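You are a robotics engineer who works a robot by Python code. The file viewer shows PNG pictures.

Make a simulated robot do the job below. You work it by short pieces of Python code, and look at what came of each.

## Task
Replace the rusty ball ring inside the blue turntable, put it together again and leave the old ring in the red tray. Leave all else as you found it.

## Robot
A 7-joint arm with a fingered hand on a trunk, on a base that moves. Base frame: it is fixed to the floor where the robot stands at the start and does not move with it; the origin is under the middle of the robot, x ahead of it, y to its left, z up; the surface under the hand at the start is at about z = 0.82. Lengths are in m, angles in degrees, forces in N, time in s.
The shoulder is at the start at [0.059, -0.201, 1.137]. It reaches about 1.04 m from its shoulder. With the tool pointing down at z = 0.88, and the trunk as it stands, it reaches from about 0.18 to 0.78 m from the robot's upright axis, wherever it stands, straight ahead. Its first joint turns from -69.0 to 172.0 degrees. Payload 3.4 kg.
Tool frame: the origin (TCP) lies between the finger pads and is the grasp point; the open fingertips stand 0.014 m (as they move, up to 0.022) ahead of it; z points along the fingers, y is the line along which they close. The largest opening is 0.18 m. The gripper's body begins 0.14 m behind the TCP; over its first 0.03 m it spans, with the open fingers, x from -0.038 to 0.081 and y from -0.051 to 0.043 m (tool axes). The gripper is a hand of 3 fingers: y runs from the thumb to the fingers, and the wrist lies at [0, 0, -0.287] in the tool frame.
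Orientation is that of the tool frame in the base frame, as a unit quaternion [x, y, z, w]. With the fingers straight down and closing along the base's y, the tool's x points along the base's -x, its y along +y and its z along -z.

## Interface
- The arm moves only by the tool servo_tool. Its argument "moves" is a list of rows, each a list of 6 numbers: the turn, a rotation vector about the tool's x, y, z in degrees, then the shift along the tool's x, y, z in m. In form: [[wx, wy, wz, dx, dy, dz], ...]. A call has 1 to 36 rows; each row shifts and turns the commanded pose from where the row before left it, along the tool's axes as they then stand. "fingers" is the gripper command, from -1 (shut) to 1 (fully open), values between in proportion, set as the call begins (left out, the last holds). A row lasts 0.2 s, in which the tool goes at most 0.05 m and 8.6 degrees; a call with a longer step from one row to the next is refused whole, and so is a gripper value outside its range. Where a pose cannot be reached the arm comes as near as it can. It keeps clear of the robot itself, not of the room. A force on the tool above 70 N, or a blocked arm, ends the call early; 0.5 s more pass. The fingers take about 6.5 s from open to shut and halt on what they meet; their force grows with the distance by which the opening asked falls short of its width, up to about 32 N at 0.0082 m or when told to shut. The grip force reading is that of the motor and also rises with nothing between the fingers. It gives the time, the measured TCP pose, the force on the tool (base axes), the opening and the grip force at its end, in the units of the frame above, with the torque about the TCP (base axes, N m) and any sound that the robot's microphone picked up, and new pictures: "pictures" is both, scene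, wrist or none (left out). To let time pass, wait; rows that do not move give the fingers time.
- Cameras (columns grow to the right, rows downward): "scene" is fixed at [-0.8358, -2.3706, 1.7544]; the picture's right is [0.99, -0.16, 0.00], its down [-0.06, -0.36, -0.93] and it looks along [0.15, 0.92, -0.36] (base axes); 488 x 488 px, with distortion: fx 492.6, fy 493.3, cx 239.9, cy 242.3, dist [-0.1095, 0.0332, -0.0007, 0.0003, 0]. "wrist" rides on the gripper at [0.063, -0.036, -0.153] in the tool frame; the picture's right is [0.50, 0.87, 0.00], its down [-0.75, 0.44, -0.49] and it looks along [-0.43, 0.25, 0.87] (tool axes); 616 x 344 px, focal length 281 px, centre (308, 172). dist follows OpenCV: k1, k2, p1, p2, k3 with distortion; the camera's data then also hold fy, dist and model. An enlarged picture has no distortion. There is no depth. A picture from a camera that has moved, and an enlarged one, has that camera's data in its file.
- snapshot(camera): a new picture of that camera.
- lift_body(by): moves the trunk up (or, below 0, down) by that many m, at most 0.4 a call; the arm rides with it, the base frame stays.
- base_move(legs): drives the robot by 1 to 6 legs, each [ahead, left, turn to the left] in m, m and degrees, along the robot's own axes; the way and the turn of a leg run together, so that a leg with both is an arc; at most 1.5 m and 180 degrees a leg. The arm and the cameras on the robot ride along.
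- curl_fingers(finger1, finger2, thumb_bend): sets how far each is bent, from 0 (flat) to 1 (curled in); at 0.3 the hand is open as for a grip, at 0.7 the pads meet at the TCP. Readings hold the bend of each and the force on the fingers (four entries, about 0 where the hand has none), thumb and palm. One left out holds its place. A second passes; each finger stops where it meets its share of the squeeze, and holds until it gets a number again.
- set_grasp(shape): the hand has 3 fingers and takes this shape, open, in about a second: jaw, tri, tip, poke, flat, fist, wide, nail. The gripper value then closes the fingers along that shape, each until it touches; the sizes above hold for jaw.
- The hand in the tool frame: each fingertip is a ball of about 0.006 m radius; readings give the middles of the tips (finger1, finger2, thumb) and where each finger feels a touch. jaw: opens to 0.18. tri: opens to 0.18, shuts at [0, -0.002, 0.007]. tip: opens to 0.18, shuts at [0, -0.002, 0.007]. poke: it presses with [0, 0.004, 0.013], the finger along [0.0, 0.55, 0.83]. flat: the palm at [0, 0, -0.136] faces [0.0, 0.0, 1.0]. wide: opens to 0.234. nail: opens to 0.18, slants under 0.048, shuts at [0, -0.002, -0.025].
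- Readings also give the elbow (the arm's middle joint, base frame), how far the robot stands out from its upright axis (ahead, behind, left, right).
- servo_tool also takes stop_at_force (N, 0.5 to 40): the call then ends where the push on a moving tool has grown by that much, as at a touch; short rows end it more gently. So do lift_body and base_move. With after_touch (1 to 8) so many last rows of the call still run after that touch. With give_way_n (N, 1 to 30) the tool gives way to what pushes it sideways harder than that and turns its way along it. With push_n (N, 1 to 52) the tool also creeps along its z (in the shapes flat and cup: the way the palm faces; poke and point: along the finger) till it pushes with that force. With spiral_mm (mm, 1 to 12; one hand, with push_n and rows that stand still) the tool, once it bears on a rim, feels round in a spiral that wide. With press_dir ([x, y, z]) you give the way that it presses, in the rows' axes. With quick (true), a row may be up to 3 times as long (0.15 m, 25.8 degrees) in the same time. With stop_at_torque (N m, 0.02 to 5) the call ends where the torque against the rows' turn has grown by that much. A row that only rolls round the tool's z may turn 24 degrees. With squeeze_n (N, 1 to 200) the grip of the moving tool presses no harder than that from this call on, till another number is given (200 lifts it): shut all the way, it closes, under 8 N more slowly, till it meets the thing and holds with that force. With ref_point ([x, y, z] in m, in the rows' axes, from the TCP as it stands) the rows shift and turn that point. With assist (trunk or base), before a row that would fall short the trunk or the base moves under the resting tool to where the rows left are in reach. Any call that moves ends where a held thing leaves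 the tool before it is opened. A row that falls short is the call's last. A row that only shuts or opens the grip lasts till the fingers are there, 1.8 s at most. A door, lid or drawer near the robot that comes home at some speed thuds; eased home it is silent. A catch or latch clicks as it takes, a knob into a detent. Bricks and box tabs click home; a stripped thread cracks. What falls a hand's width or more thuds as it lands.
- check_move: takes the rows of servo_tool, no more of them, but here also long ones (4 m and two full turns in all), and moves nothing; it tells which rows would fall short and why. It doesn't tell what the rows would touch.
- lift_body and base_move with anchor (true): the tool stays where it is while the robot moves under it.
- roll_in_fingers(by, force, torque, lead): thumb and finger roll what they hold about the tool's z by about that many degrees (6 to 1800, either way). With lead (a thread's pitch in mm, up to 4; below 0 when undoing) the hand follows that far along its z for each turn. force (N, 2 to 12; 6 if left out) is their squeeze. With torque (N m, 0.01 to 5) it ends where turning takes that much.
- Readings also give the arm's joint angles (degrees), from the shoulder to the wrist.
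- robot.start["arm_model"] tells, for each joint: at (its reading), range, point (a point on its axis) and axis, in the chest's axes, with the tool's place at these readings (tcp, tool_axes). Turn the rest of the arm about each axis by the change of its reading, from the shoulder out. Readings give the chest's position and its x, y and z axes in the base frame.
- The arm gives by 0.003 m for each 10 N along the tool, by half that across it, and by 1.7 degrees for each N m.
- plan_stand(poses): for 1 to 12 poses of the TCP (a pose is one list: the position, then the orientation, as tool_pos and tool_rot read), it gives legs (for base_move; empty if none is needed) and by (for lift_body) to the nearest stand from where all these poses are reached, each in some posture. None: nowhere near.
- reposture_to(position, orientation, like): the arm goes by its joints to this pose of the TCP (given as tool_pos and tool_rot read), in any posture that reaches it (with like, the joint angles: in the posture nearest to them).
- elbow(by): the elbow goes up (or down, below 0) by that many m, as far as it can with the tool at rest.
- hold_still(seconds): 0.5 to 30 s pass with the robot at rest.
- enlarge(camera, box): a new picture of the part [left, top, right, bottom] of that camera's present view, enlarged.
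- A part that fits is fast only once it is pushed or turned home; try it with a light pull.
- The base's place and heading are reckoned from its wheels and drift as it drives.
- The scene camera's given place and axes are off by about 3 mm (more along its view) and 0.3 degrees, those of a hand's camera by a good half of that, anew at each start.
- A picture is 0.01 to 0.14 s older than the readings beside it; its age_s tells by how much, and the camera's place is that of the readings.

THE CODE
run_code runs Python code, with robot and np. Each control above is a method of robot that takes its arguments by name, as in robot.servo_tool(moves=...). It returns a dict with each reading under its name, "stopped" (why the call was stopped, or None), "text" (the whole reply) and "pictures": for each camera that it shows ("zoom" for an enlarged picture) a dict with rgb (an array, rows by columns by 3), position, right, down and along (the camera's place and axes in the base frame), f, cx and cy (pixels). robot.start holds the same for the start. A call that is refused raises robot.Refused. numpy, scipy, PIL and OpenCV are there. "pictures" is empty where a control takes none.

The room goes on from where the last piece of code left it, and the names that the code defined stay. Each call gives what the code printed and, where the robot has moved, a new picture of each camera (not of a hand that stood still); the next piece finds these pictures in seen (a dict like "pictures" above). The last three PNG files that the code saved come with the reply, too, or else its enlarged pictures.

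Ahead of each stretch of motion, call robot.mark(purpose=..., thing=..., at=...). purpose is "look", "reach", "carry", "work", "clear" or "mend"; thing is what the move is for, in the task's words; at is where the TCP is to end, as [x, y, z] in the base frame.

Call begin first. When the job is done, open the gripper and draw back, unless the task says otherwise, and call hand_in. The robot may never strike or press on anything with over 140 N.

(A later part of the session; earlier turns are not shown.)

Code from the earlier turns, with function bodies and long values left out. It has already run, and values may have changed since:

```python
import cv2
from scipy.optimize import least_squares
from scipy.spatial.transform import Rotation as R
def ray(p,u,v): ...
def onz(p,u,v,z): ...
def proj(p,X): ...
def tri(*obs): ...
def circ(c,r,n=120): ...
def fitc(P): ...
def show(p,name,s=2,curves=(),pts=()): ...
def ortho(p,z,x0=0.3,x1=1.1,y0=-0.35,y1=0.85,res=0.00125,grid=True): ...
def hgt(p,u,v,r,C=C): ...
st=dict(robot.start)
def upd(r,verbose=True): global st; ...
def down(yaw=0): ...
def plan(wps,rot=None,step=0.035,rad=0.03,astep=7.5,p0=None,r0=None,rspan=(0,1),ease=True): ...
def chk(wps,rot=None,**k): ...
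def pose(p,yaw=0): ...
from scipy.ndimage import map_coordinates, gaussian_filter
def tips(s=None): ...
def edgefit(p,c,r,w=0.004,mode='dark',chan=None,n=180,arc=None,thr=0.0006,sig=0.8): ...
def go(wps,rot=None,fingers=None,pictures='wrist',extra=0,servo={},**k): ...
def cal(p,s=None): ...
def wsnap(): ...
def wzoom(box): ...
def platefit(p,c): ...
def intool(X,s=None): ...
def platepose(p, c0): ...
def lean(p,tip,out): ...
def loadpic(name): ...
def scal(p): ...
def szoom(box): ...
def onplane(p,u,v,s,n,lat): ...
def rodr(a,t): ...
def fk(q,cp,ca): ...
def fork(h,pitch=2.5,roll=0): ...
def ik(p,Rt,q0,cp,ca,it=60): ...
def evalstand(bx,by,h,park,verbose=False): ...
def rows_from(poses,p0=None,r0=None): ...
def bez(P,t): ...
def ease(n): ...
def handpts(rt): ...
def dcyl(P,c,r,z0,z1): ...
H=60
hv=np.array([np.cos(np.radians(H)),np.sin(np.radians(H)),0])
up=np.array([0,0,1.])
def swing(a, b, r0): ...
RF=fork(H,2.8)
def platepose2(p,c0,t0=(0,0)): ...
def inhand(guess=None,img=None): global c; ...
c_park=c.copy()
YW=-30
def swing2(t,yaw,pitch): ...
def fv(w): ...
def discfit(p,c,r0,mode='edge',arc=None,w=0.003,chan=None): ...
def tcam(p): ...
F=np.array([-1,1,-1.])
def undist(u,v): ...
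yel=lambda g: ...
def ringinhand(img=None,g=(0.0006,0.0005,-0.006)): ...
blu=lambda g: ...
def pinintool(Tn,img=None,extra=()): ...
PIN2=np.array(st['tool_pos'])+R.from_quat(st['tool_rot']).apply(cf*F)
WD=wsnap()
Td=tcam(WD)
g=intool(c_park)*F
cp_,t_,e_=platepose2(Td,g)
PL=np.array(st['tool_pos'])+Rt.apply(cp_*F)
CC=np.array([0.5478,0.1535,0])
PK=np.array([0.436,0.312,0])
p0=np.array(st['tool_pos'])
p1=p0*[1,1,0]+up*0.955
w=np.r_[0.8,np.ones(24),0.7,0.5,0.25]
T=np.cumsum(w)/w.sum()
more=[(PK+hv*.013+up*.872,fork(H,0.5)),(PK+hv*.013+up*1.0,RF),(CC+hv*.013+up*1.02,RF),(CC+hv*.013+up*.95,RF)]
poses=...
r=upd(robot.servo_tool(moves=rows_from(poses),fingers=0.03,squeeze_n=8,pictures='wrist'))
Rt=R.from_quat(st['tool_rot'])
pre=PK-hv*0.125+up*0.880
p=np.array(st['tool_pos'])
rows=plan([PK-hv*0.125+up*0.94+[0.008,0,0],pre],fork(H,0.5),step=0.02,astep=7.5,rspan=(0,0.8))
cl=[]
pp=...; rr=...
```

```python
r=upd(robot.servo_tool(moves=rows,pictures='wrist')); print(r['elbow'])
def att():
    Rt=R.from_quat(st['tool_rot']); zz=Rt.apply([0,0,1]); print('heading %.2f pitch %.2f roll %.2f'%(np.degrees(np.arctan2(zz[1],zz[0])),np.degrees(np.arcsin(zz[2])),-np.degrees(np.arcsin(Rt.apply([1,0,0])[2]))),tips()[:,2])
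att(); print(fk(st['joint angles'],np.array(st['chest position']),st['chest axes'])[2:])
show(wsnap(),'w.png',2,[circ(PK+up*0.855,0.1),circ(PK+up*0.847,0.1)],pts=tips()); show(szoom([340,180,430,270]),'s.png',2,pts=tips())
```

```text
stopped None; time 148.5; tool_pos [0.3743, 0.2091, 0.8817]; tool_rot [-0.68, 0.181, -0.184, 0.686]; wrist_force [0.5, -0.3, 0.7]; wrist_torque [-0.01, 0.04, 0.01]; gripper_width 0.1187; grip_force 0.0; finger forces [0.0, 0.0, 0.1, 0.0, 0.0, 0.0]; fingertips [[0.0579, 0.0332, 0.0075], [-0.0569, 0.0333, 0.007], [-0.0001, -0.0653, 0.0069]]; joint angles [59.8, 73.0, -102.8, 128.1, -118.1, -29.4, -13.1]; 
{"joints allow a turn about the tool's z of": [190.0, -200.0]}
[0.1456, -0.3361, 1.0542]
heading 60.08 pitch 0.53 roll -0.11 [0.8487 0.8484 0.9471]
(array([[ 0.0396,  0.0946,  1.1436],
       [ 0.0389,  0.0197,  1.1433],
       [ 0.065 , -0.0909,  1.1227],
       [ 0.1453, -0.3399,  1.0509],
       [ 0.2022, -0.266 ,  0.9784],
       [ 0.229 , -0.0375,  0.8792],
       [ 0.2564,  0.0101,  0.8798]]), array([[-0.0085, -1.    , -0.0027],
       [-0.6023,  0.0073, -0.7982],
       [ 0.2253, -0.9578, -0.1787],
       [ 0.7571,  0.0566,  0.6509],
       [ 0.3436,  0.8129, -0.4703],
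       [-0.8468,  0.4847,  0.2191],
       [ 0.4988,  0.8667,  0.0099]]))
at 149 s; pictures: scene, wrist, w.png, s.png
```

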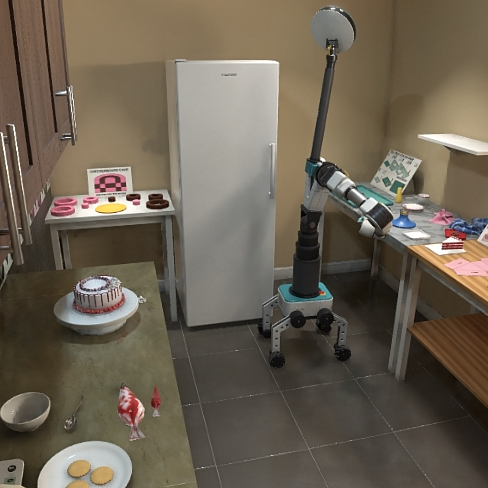

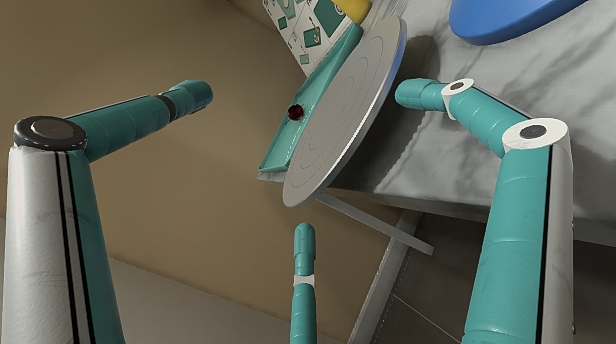

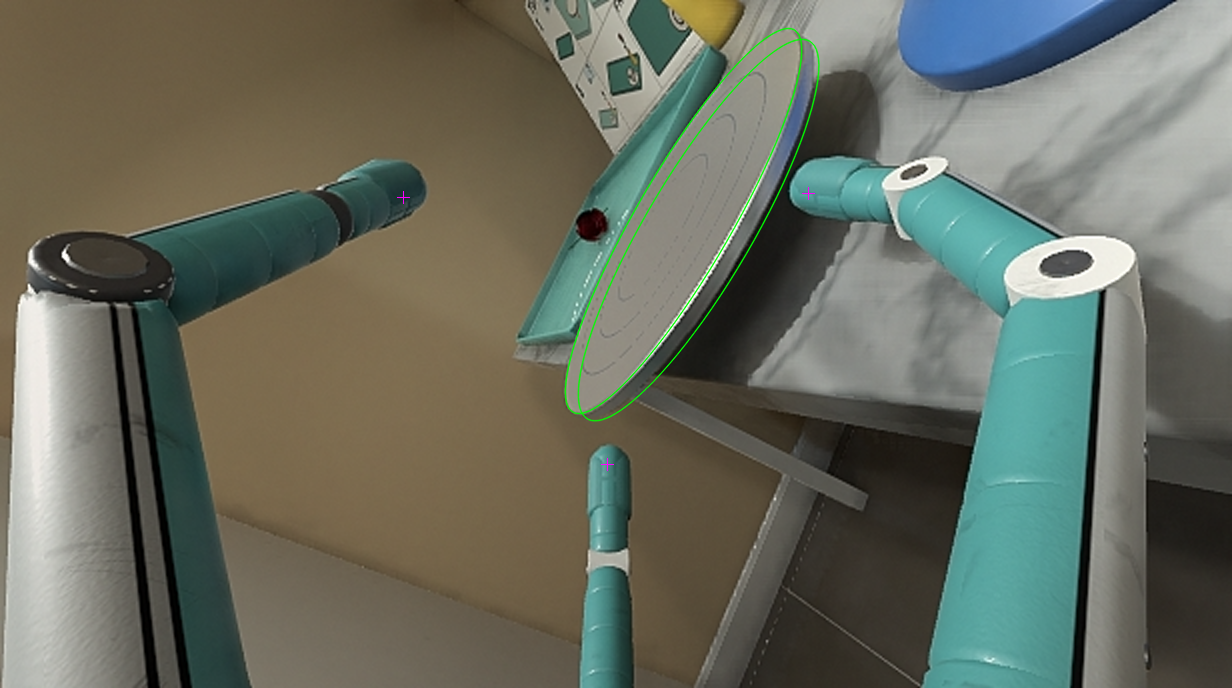

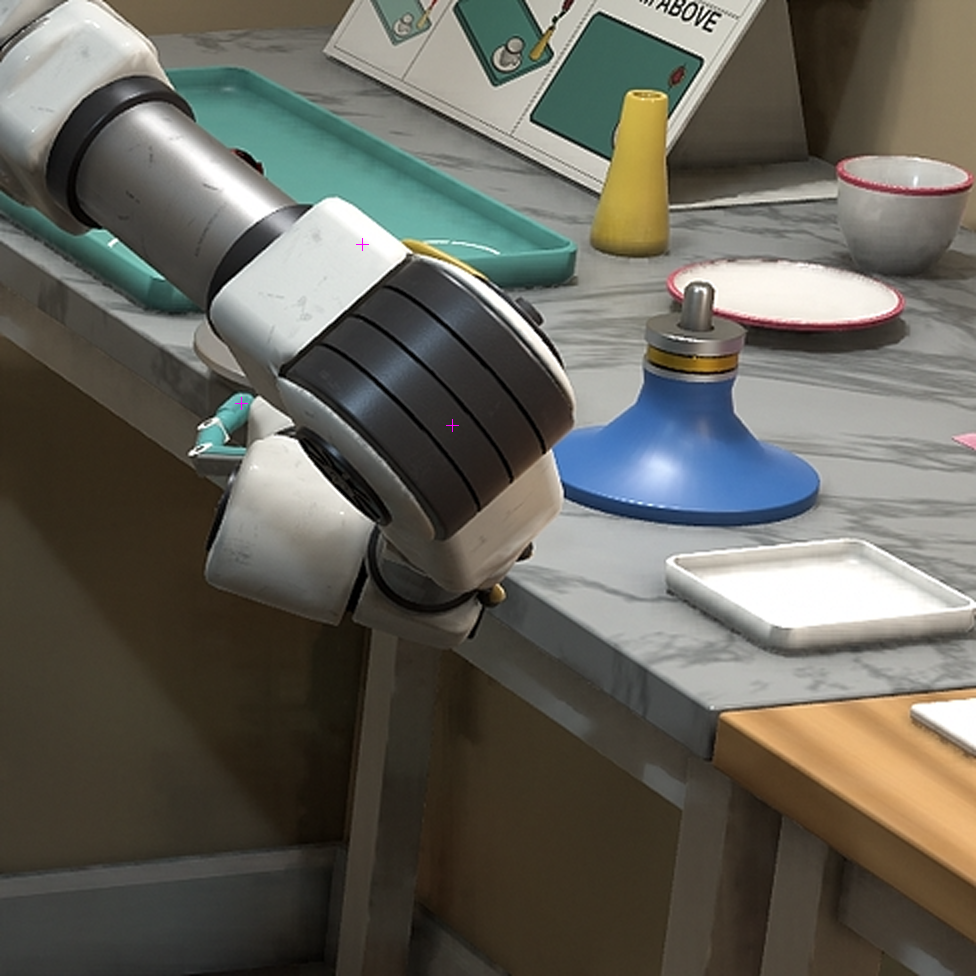

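```python
cp0=np.array(st['chest position']); ca0=st['chest axes']
def ikz(p,Rt,q0,ez):
    def f(q):
        t,M,J,Ax=fk(q,cp0,ca0); return np.r_[t-p,0.3*R.from_matrix(Rt.as_matrix()@M.T).as_rotvec(),J[3,2]-ez]
    s=least_squares(f,q0); return s.x,s.cost
def housing(q):
    t,M,J,Ax=fk(q,cp0,ca0); a=-Ax[5]; f=Ax[4]; n=np.cross(a,f); zt=Ax[6]; n2=np.cross(a,zt)
    P=[J[5]+a*u+f*v+n*w for u in np.linspace(0.04,0.108,8) for v in np.linspace(-0.2,0.035,20) for w in np.linspace(-0.033,0.033,5)]
    P+=[J[5]+a*u+zt*v+n2*w for u in np.linspace(-0.045,0.04,6) for v in np.linspace(-0.04,0.055,6) for w in np.linspace(-0.04,0.04,6)]
    P=np.array(P); dx=(0.39-0.055*P[:,1])-P[:,0]; dz=P[:,2]-0.82
    return np.where((dx>0)&(dz>0),np.hypot(dx,dz),np.maximum(dx,dz)).min()
for h_ in (60,55,50,46):
    hh=np.array([np.cos(np.radians(h_)),np.sin(np.radians(h_)),0]); q=np.array(st['joint angles'])
    for ez in (1.05,1.1,1.0,0.95,0.9,0.85,0.8):
        q,cst=ikz(PK+hh*0.013+up*0.872,fork(h_,1.5),q,ez); print(h_,ez,np.round(q),round(housing(q),3),'%.0e'%cst)
```

```text
60 1.05 [  83.   44. -129.  117.  -85.  -46.  -34.] -0.015 4e-13
60 1.1 [  94.   35. -145.  117.  -79.  -59.  -31.] -0.012 3e-13
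60 1.0 [  68.   49. -110.  117.  -91.  -34.  -34.] -0.009 9e-15
60 0.95 [  50.   51.  -88.  117. -100.  -21.  -32.] -0.008 6e-23
60 0.9 [  31.   49.  -60.  120. -134.   -4.   -1.] 0.007 4e-13
60 0.85 [  13.   42.  -56.  124.  -31.   -1. -121.] 0.038 7e-05
60 0.8 [  2.  30. -35. 117. -78.  19. -80.] 0.022 4e-14
55 1.05 [  84.   40. -134.  119.  -76.  -55.  -42.] 0.014 4e-23
55 1.1 [  94.   30. -149.  120.  -71.  -68.  -37.] 0.01 1e-13
55 1.0 [  70.   47. -117.  119.  -81.  -43.  -45.] 0.015 3e-16
55 0.95 [ 53.  50. -97. 119. -85. -31. -48.] 0.013 4e-13
55 0.9 [ 34.  49. -74. 119. -91. -18. -49.] 0.01 2e-13
55 0.85 [  16.   43.  -49.  120. -115.   -0.  -31.] 0.008 2e-06
55 0.8 [  1.  30. -36. 119. -86.  13. -74.] 0.034 2e-17
50 1.05 [  85.   36. -139.  121.  -69.  -65.  -47.] 0.033 1e-21
50 1.1 [  94.   25. -152.  122.  -64.  -78.  -40.] 0.028 4e-14
50 1.0 [  72.   43. -123.  121.  -73.  -53.  -52.] 0.043 3e-17
50 0.95 [  56.   48. -104.  121.  -77.  -41.  -57.] 0.046 1e-13
50 0.9 [ 37.  48. -83. 121. -79. -29. -63.] 0.047 9e-14
50 0.85 [ 18.  43. -62. 121. -79. -15. -71.] 0.053 2e-13
50 0.8 [  -0.   31.  -49.  127.  -27.   -9. -139.] 0.062 1e-15
46 1.05 [  85.   31. -142.  123.  -64.  -73.  -50.] 0.043 4e-21
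46 1.1 [  95.   20. -155.  123.  -59.  -86.  -42.] 0.039 1e-14
46 1.0 [  73.   40. -128.  122.  -69.  -61.  -56.] 0.053 7e-18
46 0.95 [  58.   45. -110.  122.  -72.  -50.  -62.] 0.067 6e-14
46 0.9 [ 40.  46. -89. 122. -74. -37. -69.] 0.066 8e-14
46 0.85 [ 20.  43. -68. 122. -74. -24. -78.] 0.067 1e-13
46 0.8 [   0.   31.  -49.  124.  -53.  -10. -113.] 0.078 6e-14
at 149 s; pictures: none, as the robot has not moved
```

```python
H2=50; h2=np.array([np.cos(np.radians(H2)),np.sin(np.radians(H2)),0])
seq=[(PK-h2*0.112+up*0.872,fork(H2,0.6)),(PK+h2*0.014+up*0.872,fork(H2,0.6)),(PK+h2*0.014+up*0.93,fork(H2,2.8)),(PK+hv*0.014+up*0.98+[0.01,-0.01,0],fork(57,2.8)),(CC+hv*.013+up*1.02,RF),(CC+hv*.013+up*.95,RF),(CC-hv*.14+up*.95,RF)]
t_=robot.check_move(moves=rows_from(seq))['text']; print(t_)
if t_.startswith('every'):
    r=go([seq[0][0]],seq[0][1],step=0.012,astep=4); att()
    Zf=wzoom([260,0,470,230]); show(Zf,'w.png',2,[circ(PK+up*0.855,0.1),circ(PK+up*0.847,0.1)],pts=tips())
    print(platepose(Zf,PK+up*0.855))
```

```text
every row is in reach
fingertips at the last pose, as now bent (base frame): [[0.533, 0.01, 0.916], [0.433, 0.068, 0.916], [0.48, 0.035, 1.015]]
stopped None; time 150.0; tool_pos [0.3644, 0.2246, 0.8719]; tool_rot [-0.661, 0.242, -0.241, 0.668]; wrist_force [0.7, 0.0, -0.3]; wrist_torque [-0.01, -0.02, 0.02]; gripper_width 0.1187; grip_force 0.1; finger forces [0.0, 0.0, 0.0, 0.0, 0.0, 0.1]; fingertips [[0.0579, 0.0332, 0.0075], [-0.0569, 0.0333, 0.007], [-0.0001, -0.0653, 0.0069]]; joint angles [44.3, 67.3, -100.0, 130.8, -96.4, -38.1, -45.8]; 
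{"joints allow a turn about the tool's z of": [210.0, -130.0]}
heading 50.05 pitch 0.51 roll 0.27 [0.8385 0.8389 0.9373]
(array([0.4357, 0.3126, 0.8548]), array([-0.0451,  0.045 ]), 3.808062013160862e-05)
at 150 s; pictures: scene, wrist, w.png
```

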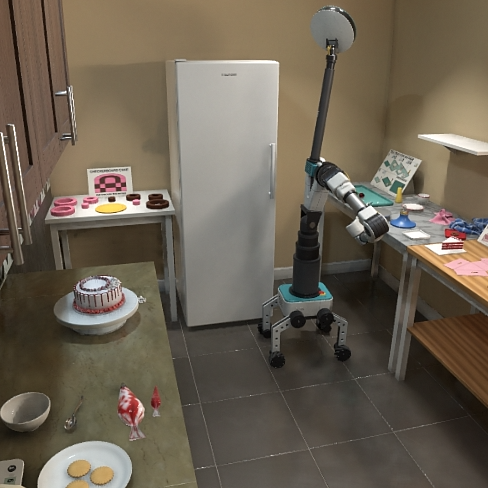

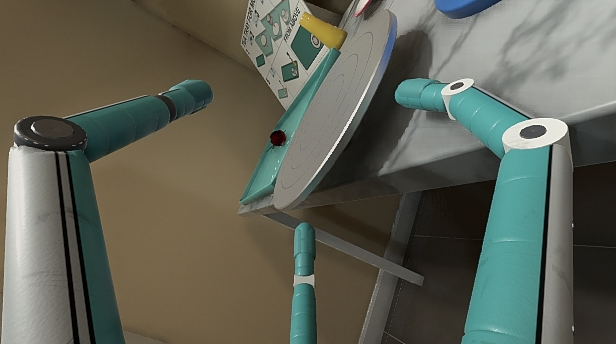

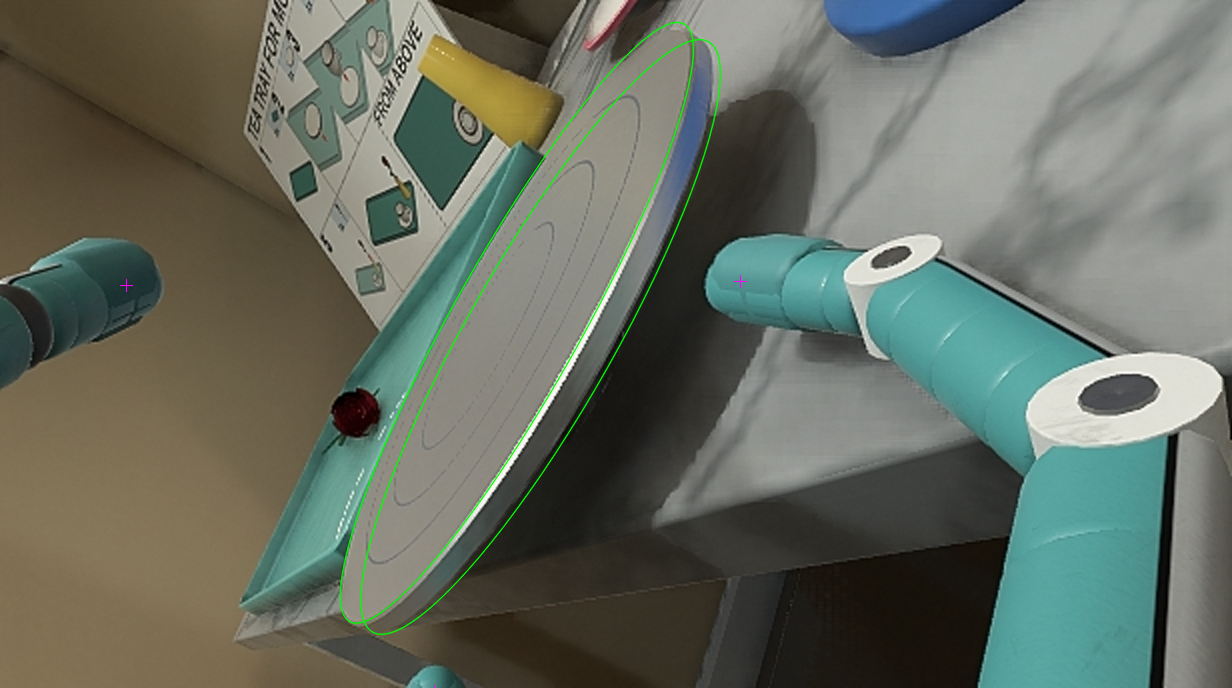

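```python
PK=np.array([0.4358,0.3124,0])
r=go([PK+h2*0.0135+up*0.8725],fork(H2,0.6),step=0.005,ease=False,servo=dict(stop_at_force=4)); att()
def inhand2(img=None,g=(0,0.02,-0.013)):
    # plate pose in the tool frame from the fixed camera model; frame G: z up = -tool y
    M=np.array([[1,0,0],[0,0,1],[0,-1,0]],float); p=tcam(wsnap()); q=dict(p)
    for k in ('position','right','down','along'): q[k]=M@(p[k]*F)
    c_,t_,e_=platepose2(q,M@np.array(g),(-1.8,0)); ct=M.T@c_; nt=M.T@R.from_rotvec(np.radians([t_[0],t_[1],0])).apply([0,0,1])
    Rt=R.from_quat(st['tool_rot']); cb=np.array(st['tool_pos'])+Rt.apply(ct); nb=Rt.apply(nt)
    print('plate in tool',ct,'base',cb,'lean x,y deg',np.degrees(nb[:2]),'hub bottom',cb-0.036*nb,round(e_,5))
    if img: show(q,img,2,[c_+R.from_rotvec(np.radians([t_[0],t_[1],0])).apply(circ([0,0,0],r_)) for r_ in (0.06,0.1)])
    return ct,nt,cb,nb
ct,nt,cb,nb=inhand2('w.png',(0,0.0175,-0.013)); print(housing(st['joint angles']))
```

```text
stopped None; time 155.7; tool_pos [0.4439, 0.3257, 0.8723]; tool_rot [-0.661, 0.238, -0.245, 0.669]; wrist_force [-0.4, -0.8, -1.1]; wrist_torque [0.03, -0.02, 0.0]; gripper_width 0.1188; grip_force 0.0; finger forces [0.5, 0.0, 0.0, 0.1, 0.0, 0.1]; fingertips [[0.0579, 0.0332, 0.0075], [-0.0569, 0.0333, 0.007], [-0.0001, -0.0653, 0.0069]]; joint angles [47.5, 47.7, -95.5, 121.8, -75.2, -35.8, -63.1]; 
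{'touch': [[0.0474, 0.0232, -0.1029], None, None], "joints allow a turn about the tool's z of": [360.0, -120.0]}
heading 50.08 pitch 0.80 roll -0.31 [0.8395 0.8388 0.9377]
plate in tool [-0.0006  0.0006 -0.0071] base [0.4389 0.3206 0.8716] lean x,y deg [1.4591 6.7655] hub bottom [0.438  0.3164 0.8358] 0.00038
0.05332451100543528
at 156 s; pictures: scene, wrist, w.png
```

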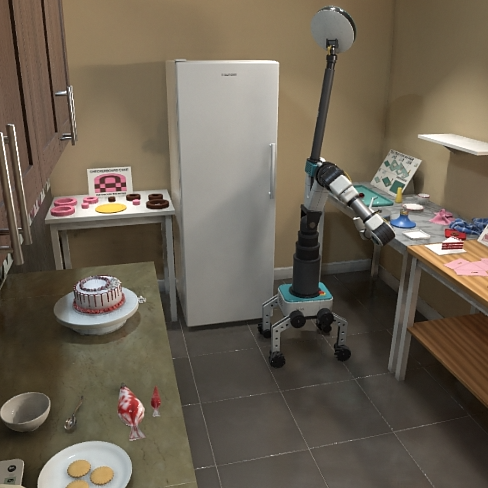

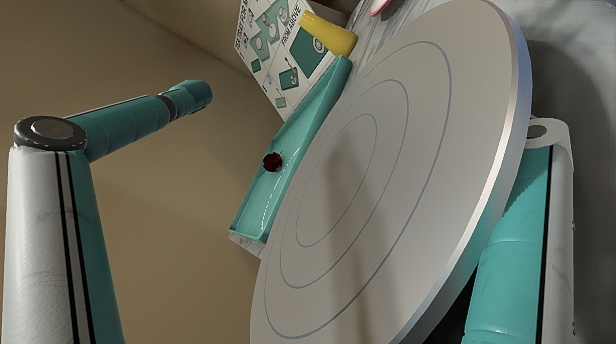

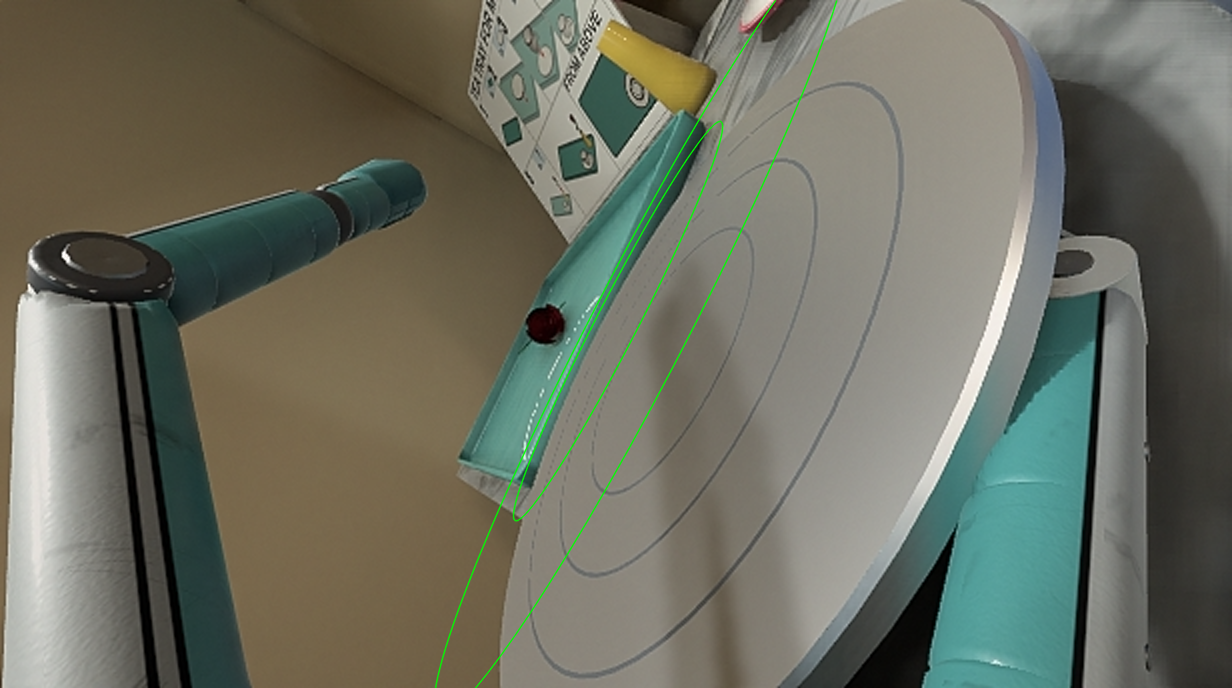

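```python
def platepose3(p,c0,t0=(0,0)):
    g=p['rgb'].astype(np.float32).mean(2); gs=gaussian_filter(g,0.6)
    bh=cv2.morphologyEx(gs,cv2.MORPH_BLACKHAT,np.ones((7,7),np.uint8))
    sat=p['rgb'].max(2).astype(float)-p['rgb'].min(2); ok=cv2.erode(((sat<22)&(g>70)).astype(np.uint8),np.ones((9,9),np.uint8))
    rb=gaussian_filter(np.clip(bh-3,0,12)*ok,1.3)
    tt=np.linspace(0,2*np.pi,120,endpoint=False); L=np.concatenate([np.c_[r_*np.cos(tt),r_*np.sin(tt),0*tt] for r_ in (0.04,0.06,0.08)])
    mu=np.r_[c0,np.radians(t0)]; sg=np.array([0.003,0.003,0.002,0.02,0.012]); rng=np.random.default_rng(1)
    def sc(x):
        if np.abs((x-mu)/sg).max()>3.2: return -1
        q=proj(p,x[:3]+R.from_rotvec([x[3],x[4],0]).apply(L)); return map_coordinates(rb,[q[:,1],q[:,0]],order=1).mean()
    X=mu+rng.normal(size=(2500,5))*sg
    for it in range(7):
        S=np.array([sc(x) for x in X]); E=X[np.argsort(-S)[:20]]; X=np.r_[E,E[rng.integers(0,20,500)]+rng.normal(size=(500,5))*sg*0.4*0.65**it]
    x=E[0]
    for w in (0.004,0.003):
        Rm=R.from_rotvec([x[3],x[4],0]); obs=[]
        for r_ in (0.04,0.06,0.08):
            for t in tt:
                rr=np.linspace(r_-w,r_+w,41); q=proj(p,x[:3]+Rm.apply(np.c_[rr*np.cos(t),rr*np.sin(t),0*rr]))
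                if q.min()<1 or q[:,0].max()>g.shape[1]-2 or q[:,1].max()>g.shape[0]-2: continue
                v=map_coordinates(gs,[q[:,1],q[:,0]],order=3,prefilter=False); s=v-np.linspace(v[0],v[-1],41)
                if s.min()<-4: obs.append(np.r_[ray(p,*q[np.argmin(s)]),r_])
        obs=np.array(obs)
        def res(x):
            nn=R.from_rotvec([x[3],x[4],0]).apply([0,0,1]); t=((x[:3]-p['position'])@nn)/(obs[:,:3]@nn)
            return np.linalg.norm(p['position']+obs[:,:3]*t[:,None]-x[:3],axis=1)-obs[:,3]
        x=least_squares(res,x,loss='cauchy',f_scale=0.0003).x
    return x[:3],np.degrees(x[3:]),float(np.median(np.abs(res(x))))
platepose2=platepose3
ct,nt,cb,nb=inhand2('w.png',(0,0.0175,-0.015))
```

```text
plate in tool [ 0.0009  0.0166 -0.016 ] base [0.4345 0.313  0.8555] lean x,y deg [0.0024 0.0171] hub bottom [0.4345 0.313  0.8195] 1e-05
at 156 s; pictures: w.png
```

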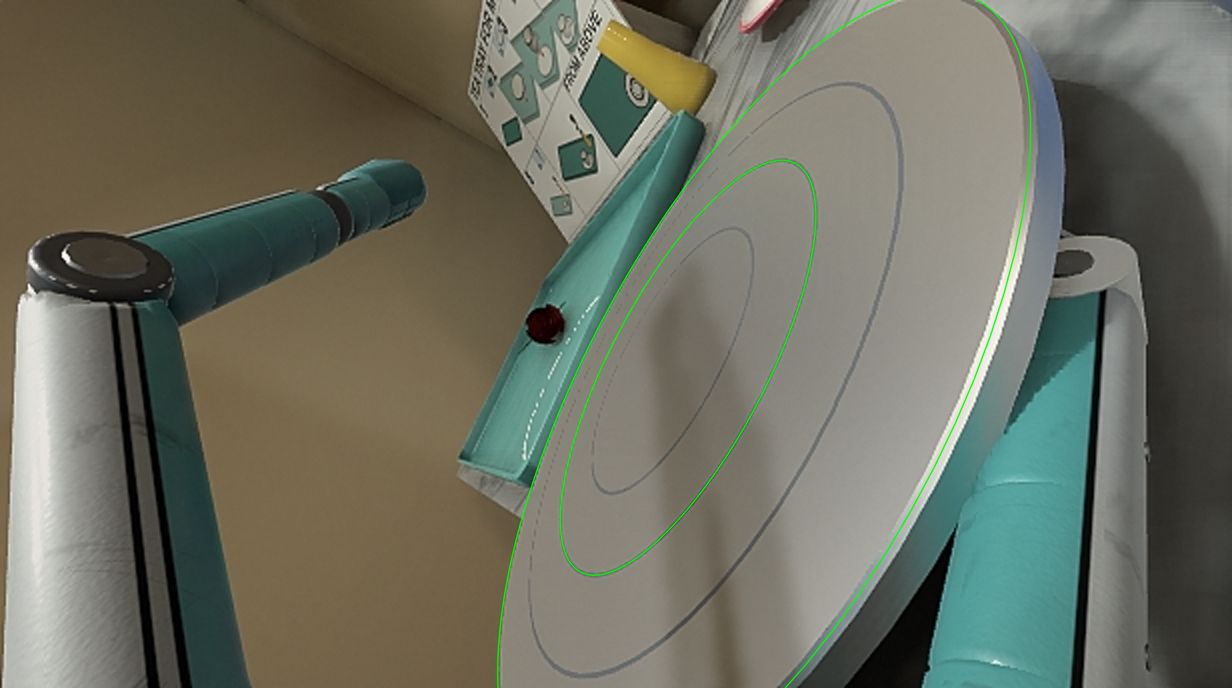

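```python
robot.mark(purpose='reach',thing='turntable plate',at=[0.443,0.324,0.886])
p=np.array(st['tool_pos'])
r=upd(robot.servo_tool(moves=rows_from([(p-h2*0.0015+up*0.003,fork(H2,2.4)),(p-h2*0.002+up*0.007,fork(H2,3.0)),(p-h2*0.002+up*0.011,fork(H2,3.0)),(p-h2*0.002+up*0.013,fork(H2,3.0))])))
for i in range(6):
    r=upd(robot.curl_fingers(thumb_bend=1.0),False); print(r['time'],r['bend'],r['finger forces'],r['fingertips'][2])
    if r['finger forces'][4]>2: break
upd(r); att(); ct,nt,cb,nb=inhand2('w.png',(0,0.022,-0.014))
```

```text
stopped None; time 157.1; tool_pos [0.4436, 0.3242, 0.8836]; tool_rot [-0.646, 0.236, -0.247, 0.683]; wrist_force [0.0, -0.9, -8.1]; wrist_torque [0.1, -0.07, -0.03]; gripper_width 0.121; grip_force 0.0; finger forces [3.6, 3.7, 0.0, 0.0, 0.0, 0.0]; fingertips [[0.0581, 0.0367, 0.0077], [-0.0576, 0.0357, 0.0072], [-0.0001, -0.0653, 0.0069]]; joint angles [47.1, 48.1, -94.5, 122.0, -78.5, -36.2, -60.1]; 
{'touch': [[0.0588, 0.0316, 0.0073], [-0.0574, 0.0321, 0.0083], None], "joints allow a turn about the tool's z of": [360.0, -120.0]}
159.2 [0.43, 0.43, 0.57] [4.0, 3.6, 0.0, 0.1, 0.0, 0.1] [0.0002, -0.0307, 0.0058]
160.4 [0.43, 0.43, 0.64] [3.9, 3.5, 0.0, 0.0, 0.0, 0.0] [-0.0001, -0.0088, -0.0011]
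161.5 [0.43, 0.43, 0.92] [3.9, 3.6, 0.1, 0.0, 0.0, 0.0] [0.0003, 0.0129, -0.0102]
162.4 [0.43, 0.42, 0.96] [6.0, 5.3, 0.0, 0.0, 3.5, 0.1] [0.0002, 0.0191, -0.0139]
stopped None; time 162.4; tool_pos [0.4438, 0.3227, 0.8848]; tool_rot [-0.646, 0.236, -0.247, 0.683]; wrist_force [-0.1, 0.1, -1.6]; wrist_torque [0.04, -0.07, -0.02]; gripper_width 0.0489; grip_force 7.5; finger forces [6.0, 5.3, 0.0, 0.0, 3.5, 0.1]; fingertips [[0.0579, 0.0356, 0.0067], [-0.0583, 0.0369, 0.0072], [0.0002, 0.0191, -0.0139]]; joint angles [47.1, 48.0, -94.5, 122.1, -78.4, -36.2, -60.2]; 
{'mean force': [-0.04, -0.1, -1.14], 'touch': [[0.058, 0.0307, 0.007], [-0.0582, 0.0323, 0.0072], [-0.0004, 0.024, -0.0151]]}
heading 50.05 pitch 3.12 roll 0.19 [0.8494 0.8485 0.865 ]
plate in tool [ 0.0003  0.0235 -0.0148] base [0.4353 0.3122 0.8606] lean x,y deg [-0.2557  0.4183] hub bottom [0.4355 0.3119 0.8246] 1e-05
at 162 s; pictures: scene, wrist, w.png
```

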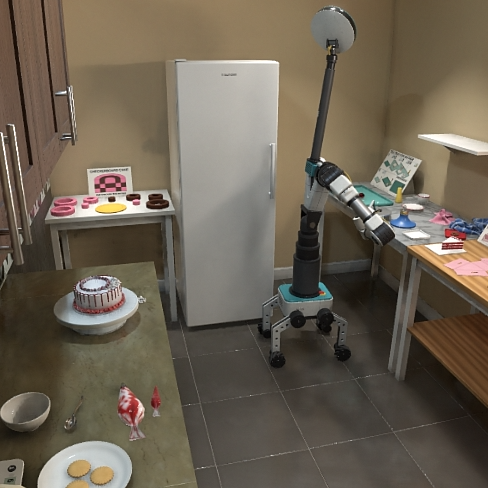

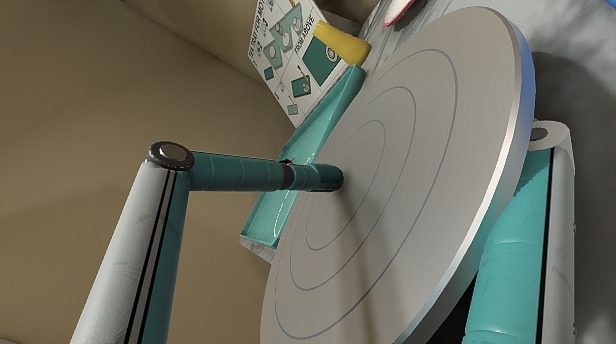

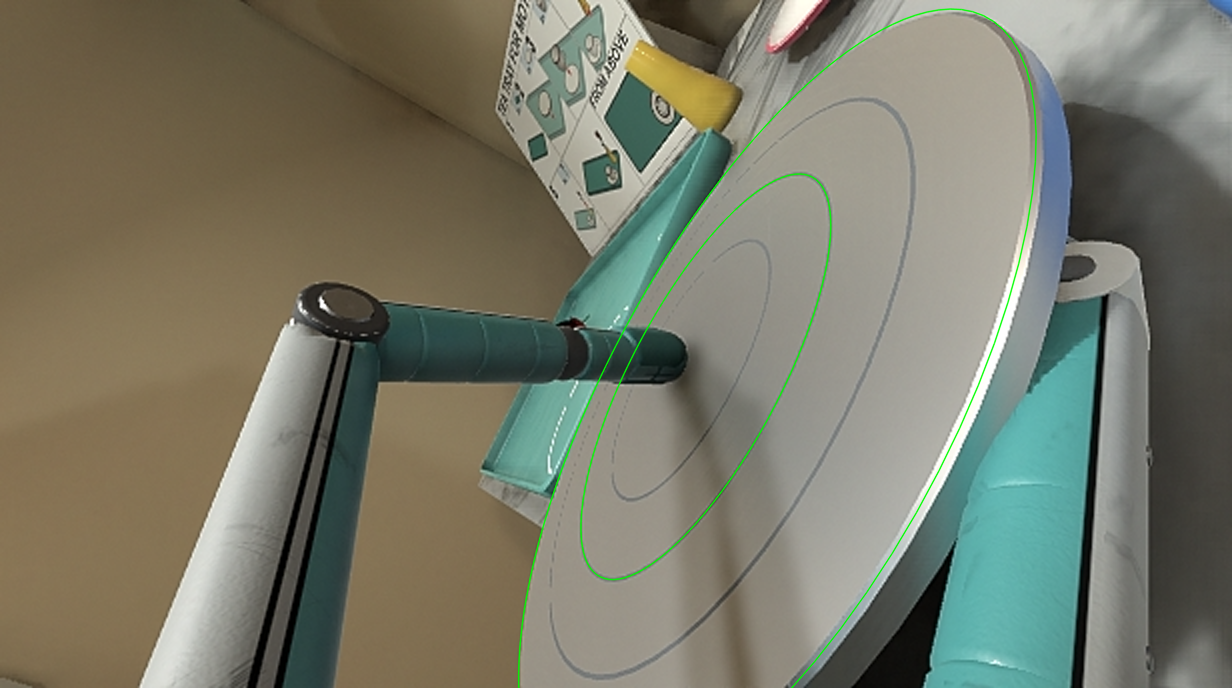

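```python
H3=58; R3=fork(H3,3.2,-0.3); h3=np.array([np.cos(np.radians(H3)),np.sin(np.radians(H3)),0])
print('lean then',np.degrees(R3.apply(nt)[:2]))
hub_t=ct-0.036*nt
hov=CC+up*0.9405-R3.apply(hub_t); print(hov)
q=np.array(st['joint angles'])
for ez in (1.0,1.08,1.15):
    for pp in (hov*[1,1,0]+up*0.956,hov*[1,1,0]-h3*0.14+up*0.956):
        q,cst=ikz(pp,R3,q,ez); print(ez,np.round(q),round(housing(q),3))
p=np.array(st['tool_pos']); dd=(hov-p)*[1,1,0]; dd/=np.linalg.norm(dd)
rows=plan([p+up*0.04,p*[1,1,0]+dd*0.02+h3*0.02+up*1.012,hov+up*0.016,hov],R3,step=0.016,rad=0.04,rspan=(0.08,0.35))
t_=robot.check_move(moves=rows)['text']; print(len(rows),t_)
if t_.startswith('every'):
    robot.mark(purpose='carry',thing='turntable plate',at=[float(hov[0]),float(hov[1]),0.968])
    r=upd(robot.servo_tool(moves=rows,pictures='wrist')); att(); ct,nt,cb,nb=inhand2(None,(0,0.0235,-0.0148))
    show(wsnap(),'w.png',2,[circ(CC+up*0.828,0.075),circ(CC+up*0.82,0.075),circ(CC+up*0.89,0.025)]); show(szoom([375,185,435,245]),'s.png',2)
```

```text
lean then [-0.7643  0.5703]
[0.5541 0.1655 1.0008]
1.0 [  35.   66.  -42.  125. -202.  -10.   89.] 0.072
1.0 [ -21.   67.   17.  128. -203.  -31.   90.] 0.079
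1.08 [  75.   69.  -90.  113. -140.  -22.   32.] 0.062
1.08 [ -22.   81.   10.  121. -171.  -32.   61.] 0.07
1.15 [ -75.  117.   49.  110. -115.  -37.   14.] 0.072
1.15 [ -40.   95.   18.  117. -145.  -40.   38.] 0.08
22 every row is in reach
fingertips at the last pose, as now bent (base frame): [[0.607, 0.143, 0.967], [0.509, 0.205, 0.965], [0.547, 0.156, 0.982]]
stopped None; time 168.0; tool_pos [0.5541, 0.1661, 1.0006]; tool_rot [-0.662, 0.19, -0.2, 0.697]; wrist_force [-0.5, 0.4, -7.4]; wrist_torque [0.08, -0.03, 0.01]; gripper_width 0.049; grip_force 6.9; finger forces [5.9, 5.1, 0.0, 0.0, 3.4, 0.0]; fingertips [[0.0579, 0.0356, 0.0067], [-0.0583, 0.0369, 0.0072], [-0.0001, 0.0186, -0.0147]]; joint angles [16.2, 47.3, -20.2, 116.8, -59.5, 26.3, -69.1]; 
{'touch': [[0.0576, 0.0308, 0.007], [-0.0589, 0.0331, 0.0069], [-0.0002, 0.0238, -0.0155]], "joints allow a turn about the tool's z of": [360.0, -110.0]}
heading 57.98 pitch 2.95 roll 0.00 [0.9654 0.9641 0.9813]
plate in tool [ 0.0003  0.0236 -0.0148] base [0.5471 0.1545 0.9762] lean x,y deg [-0.3634  0.6582] hub bottom [0.5474 0.1541 0.9402] 4e-05
at 168 s; pictures: scene, wrist, w.png, s.png
```

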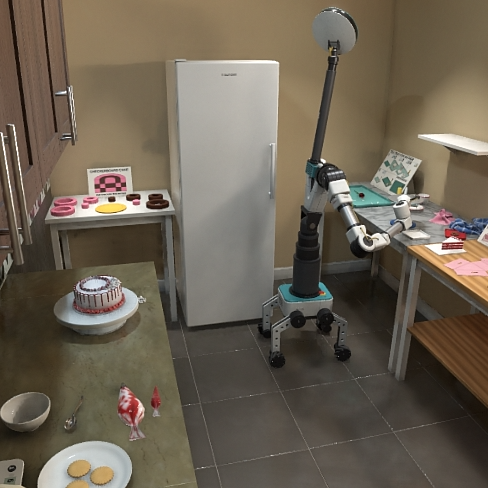

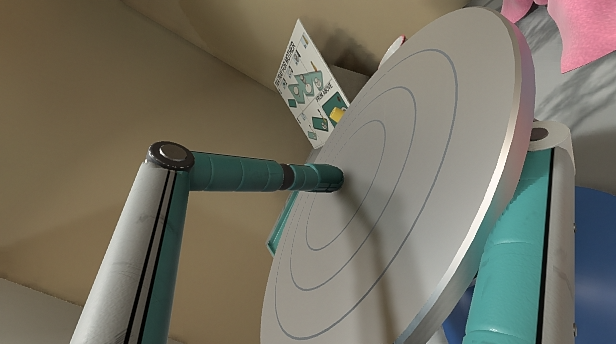

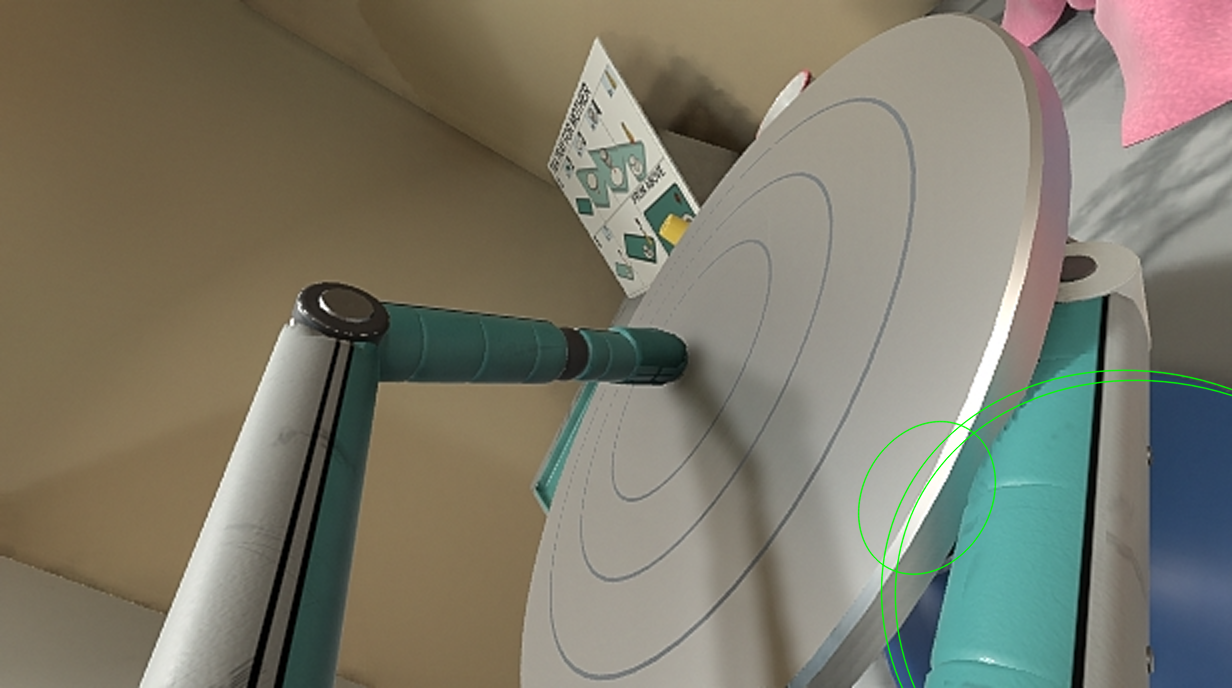

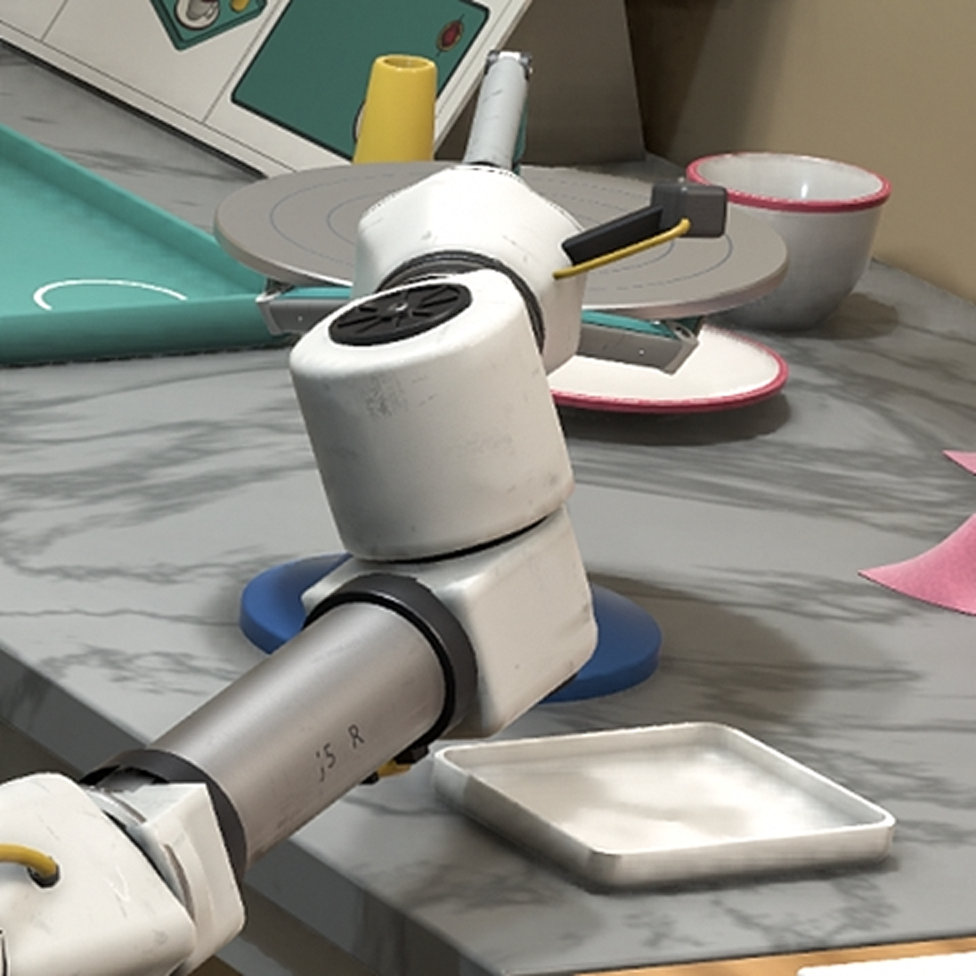

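```python
cp0=np.array(st['chest position']); ca0=st['chest axes']; print(st['elbow'],housing(st['joint angles']))
p=np.array(st['tool_pos']); q=np.array(st['joint angles']); e0=st['elbow'][2]
for de in np.arange(0,0.33,0.04):
    q,cst=ikz(p,R3,q,e0+de); q2,c2=ikz(p-up*0.043,R3,q,e0+de-0.025); q3=q2
    for s_ in (0.03,0.06,0.1,0.14): q3,c3=ikz(p-up*0.043-h3*s_,R3,q3,e0+de-0.025)
    print(round(de,2),np.round(q),round(housing(q),3),'| low',np.round(q2[4:]),round(housing(q2),3),'| out',np.round(q3[4:]),round(housing(q3),3))
```

```text
[0.1113, -0.2547, 0.8767] 0.051269479085455504
0.0 [ 17.  48. -21. 116. -56.  26. -72.] 0.047 | low [-55.  29. -80.] 0.009 | out [-51.  49. -83.] 0.029
0.04 [ 21.  56. -32. 119. -37.  17. -89.] 0.054 | low [-35.  20. -97.] 0.01 | out [-39.  41. -93.] 0.033
0.08 [  27.   62.  -44.  125.   -2.    9. -123.] 0.055 | low [  -4.   12. -125.] 0.012 | out [ -26.   35. -104.] 0.048
0.12 [  34.   68.  -49.  135.   64.    3. -181.] 0.122 | low [  39.    8. -164.] 0.071 | out [ -11.   32. -118.] 0.067
0.16 [  49.   72.  -61.  136.   89.    6. -201.] 0.109 | low [  69.   10. -189.] 0.073 | out [   5.   30. -133.] 0.078
0.2 [  71.   74.  -86.  136.   91.   13. -202.] 0.109 | low [  80.   16. -197.] 0.068 | out [  21.   30. -147.] 0.085
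0.24 [  95.   73. -112.  136.   93.   21. -201.] 0.109 | low [  85.   24. -199.] 0.067 | out [  35.   32. -159.] 0.091
0.28 [ 113.   69. -133.  136.   94.   28. -200.] 0.11 | low [  89.   31. -200.] 0.067 | out [  46.   36. -169.] 0.091
0.32 [ 124.   63. -147.  136.   95.   36. -199.] 0.11 | low [  92.   40. -200.] 0.067 | out [  55.   42. -176.] 0.088
at 168 s; pictures: none, as the robot has not moved
```

```python
def hpts(q):
    t,M,J,Ax=fk(q,cp0,ca0); a=-Ax[5]; f=Ax[4]; n=np.cross(a,f)
    return np.array([J[5]+a*u+f*v+n*w for u in np.linspace(0.04,0.108,8) for v in np.linspace(-0.2,0.035,20) for w in np.linspace(-0.033,0.033,5)]),t
def traycl(q):
    P,_=hpts(q); L=R.from_euler('z',-5,degrees=True).apply(P-[0.524,-0.047,0.8275]); return np.linalg.norm(np.maximum(np.abs(L)-[0.063,0.057,0.008],0),axis=1).min()
P_,t_=hpts(st['joint angles']); print('model tcp err',t_-p)
Zq=szoom([375,185,435,245]); show(Zq,'s.png',2,pts=[x for x in (P_+(p-t_)).reshape(8,20,5,3)[[0,7]][:,[13,19]][:,:,[0,4]].reshape(-1,3)])
for h_ in (58,52,46,40):
    Rh=fork(h_,3.3); hh=Rh.apply([0,0,1])*[1,1,0]; seat=CC+up*0.906-Rh.apply(hub_t)
    for ez in (0.83,0.86,0.89):
        q=np.array(st['joint angles'])
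        for s_ in np.linspace(0.2,1,5): q,cst=ikz(p+(seat-p)*s_,fork(58+(h_-58)*s_,3.3),q,e0+(ez-e0)*s_)
        print(h_,ez,np.round(q),'table',round(housing(q),3),'tray',round(traycl(q),3))
```

```text
model tcp err [-0.0052  0.0032  0.0035]
58 0.83 [ 11.  38. -13. 112. -65.  35. -72.] table 0.013 tray 0.014
58 0.86 [ 13.  45. -21. 113. -53.  27. -80.] table 0.017 tray 0.015
58 0.89 [ 16.  51. -30. 115. -39.  21. -92.] table 0.019 tray 0.014
52 0.83 [  9.  38. -14. 116. -71.  27. -66.] table 0.017 tray 0.027
52 0.86 [ 11.  46. -21. 117. -59.  19. -75.] table 0.019 tray 0.026
52 0.89 [ 14.  52. -31. 120. -39.  11. -94.] table 0.02 tray 0.037
46 0.83 [  7.  39. -13. 120. -82.  21. -56.] table 0.023 tray 0.039
46 0.86 [  9.  46. -21. 120. -73.  12. -63.] table 0.021 tray 0.043
46 0.89 [  13.   52.  -33.  125.  -34.   -0. -101.] table 0.021 tray 0.064
40 0.83 [   6.   39.  -12.  123. -103.   17.  -36.] table 0.039 tray 0.053
40 0.86 [   9.   45.  -17.  123. -108.   11.  -26.] table 0.05 tray 0.057
40 0.89 [  12.   51.  -20.  125. -122.    8.   -7.] table 0.078 tray 0.08
at 168 s; pictures: s.png
```

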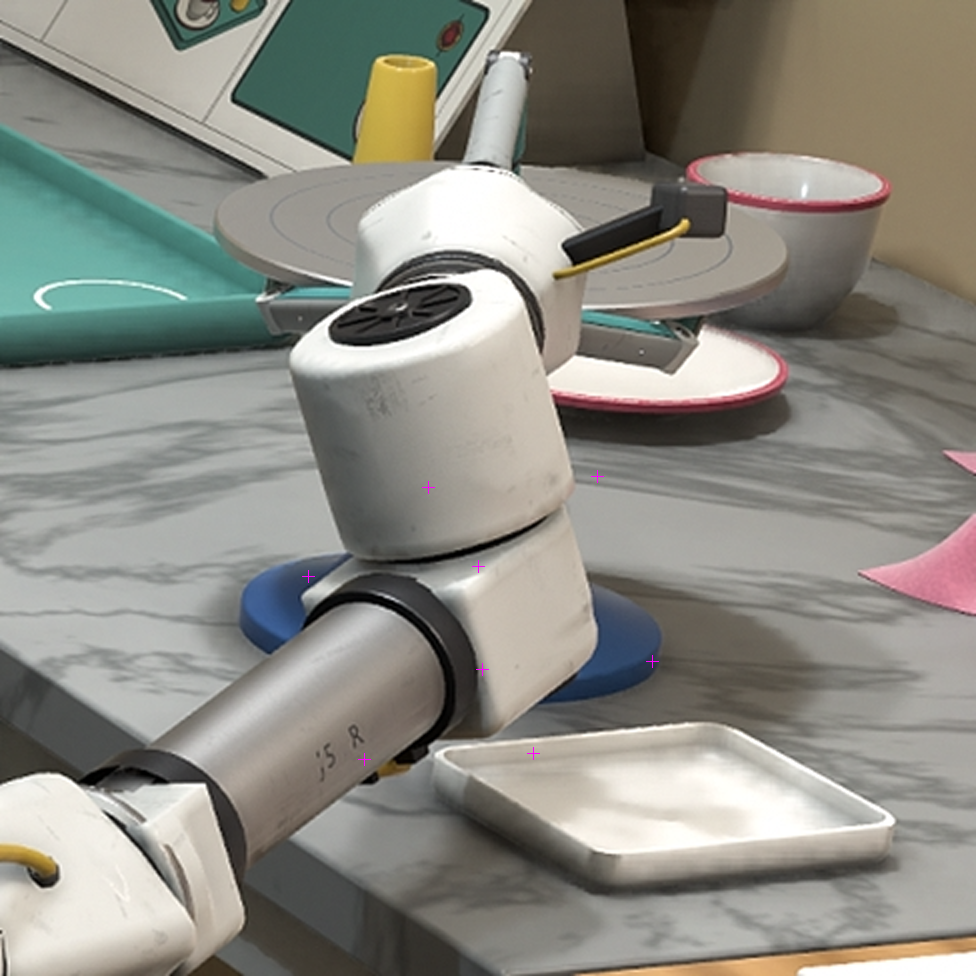

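```python
def bcam(p):
    t=tcam(p); Rt=R.from_quat(st['tool_rot']); q=dict(t)
    for k in ('right','down','along'): q[k]=Rt.apply(t[k]*F)
    q['position']=np.array(st['tool_pos'])+Rt.apply(t['position']*F); return q
Bf=bcam(wzoom([420,175,616,344])); g=Bf['rgb'].astype(float); isb=gaussian_filter((g[...,2]-g[...,1])/(g.sum(2)+20),0.7)
E=[]
for t in np.radians(np.arange(0,360,1.0)):
    rr=np.linspace(0.071,0.079,81); P=np.c_[CC[0]+rr*np.cos(t),CC[1]+rr*np.sin(t),np.full(81,0.8277)]; q=proj(Bf,P)
    if q.min()<1 or q[:,0].max()>614 or q[:,1].max()>342: continue
    v=map_coordinates(isb,[q[:,1],q[:,0]],order=1)
    if v[0]>0.08 and abs(v[-1])<0.04: E.append(np.r_[P[np.argmin(np.abs(v-(v[0]+v[-1])/2))],np.degrees(t)])
E=np.array(E); print(np.c_[E[:,3],np.linalg.norm(E[:,:2]-CC[:2],axis=1)][::3].T)
s=least_squares(lambda c:np.linalg.norm(E[:,:2]-c,axis=1)-0.0749,CC[:2],loss='cauchy',f_scale=0.0003); print('foot by wrist',s.x,'hub',cb-0.036*nb)
show(Bf,'w.png',2,[circ([*s.x,0.8277],0.075),circ([*s.x,0.82],0.075)])
# scene camera: sideways offset between plate and foot
cs=edgefit(Zq,[0.547,0.1545,cb[2]],0.08,w=0.006,thr=0.0012); print('plate by scene',cs,' foot by scene (0.5481,0.1553)')
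```

```text
[[138.     141.     144.     147.     340.     343.     346.     349.
  352.    ]
 [  0.0724   0.0762   0.0762   0.0763   0.073    0.0729   0.0729   0.0729
    0.0728]]
foot by wrist [0.5456 0.1527] hub [0.5474 0.1541 0.9402]
plate by scene (array([0.5462, 0.1564]), 0.07782, 79, 180)  foot by scene (0.5481,0.1553)
at 168 s; pictures: w.png
```

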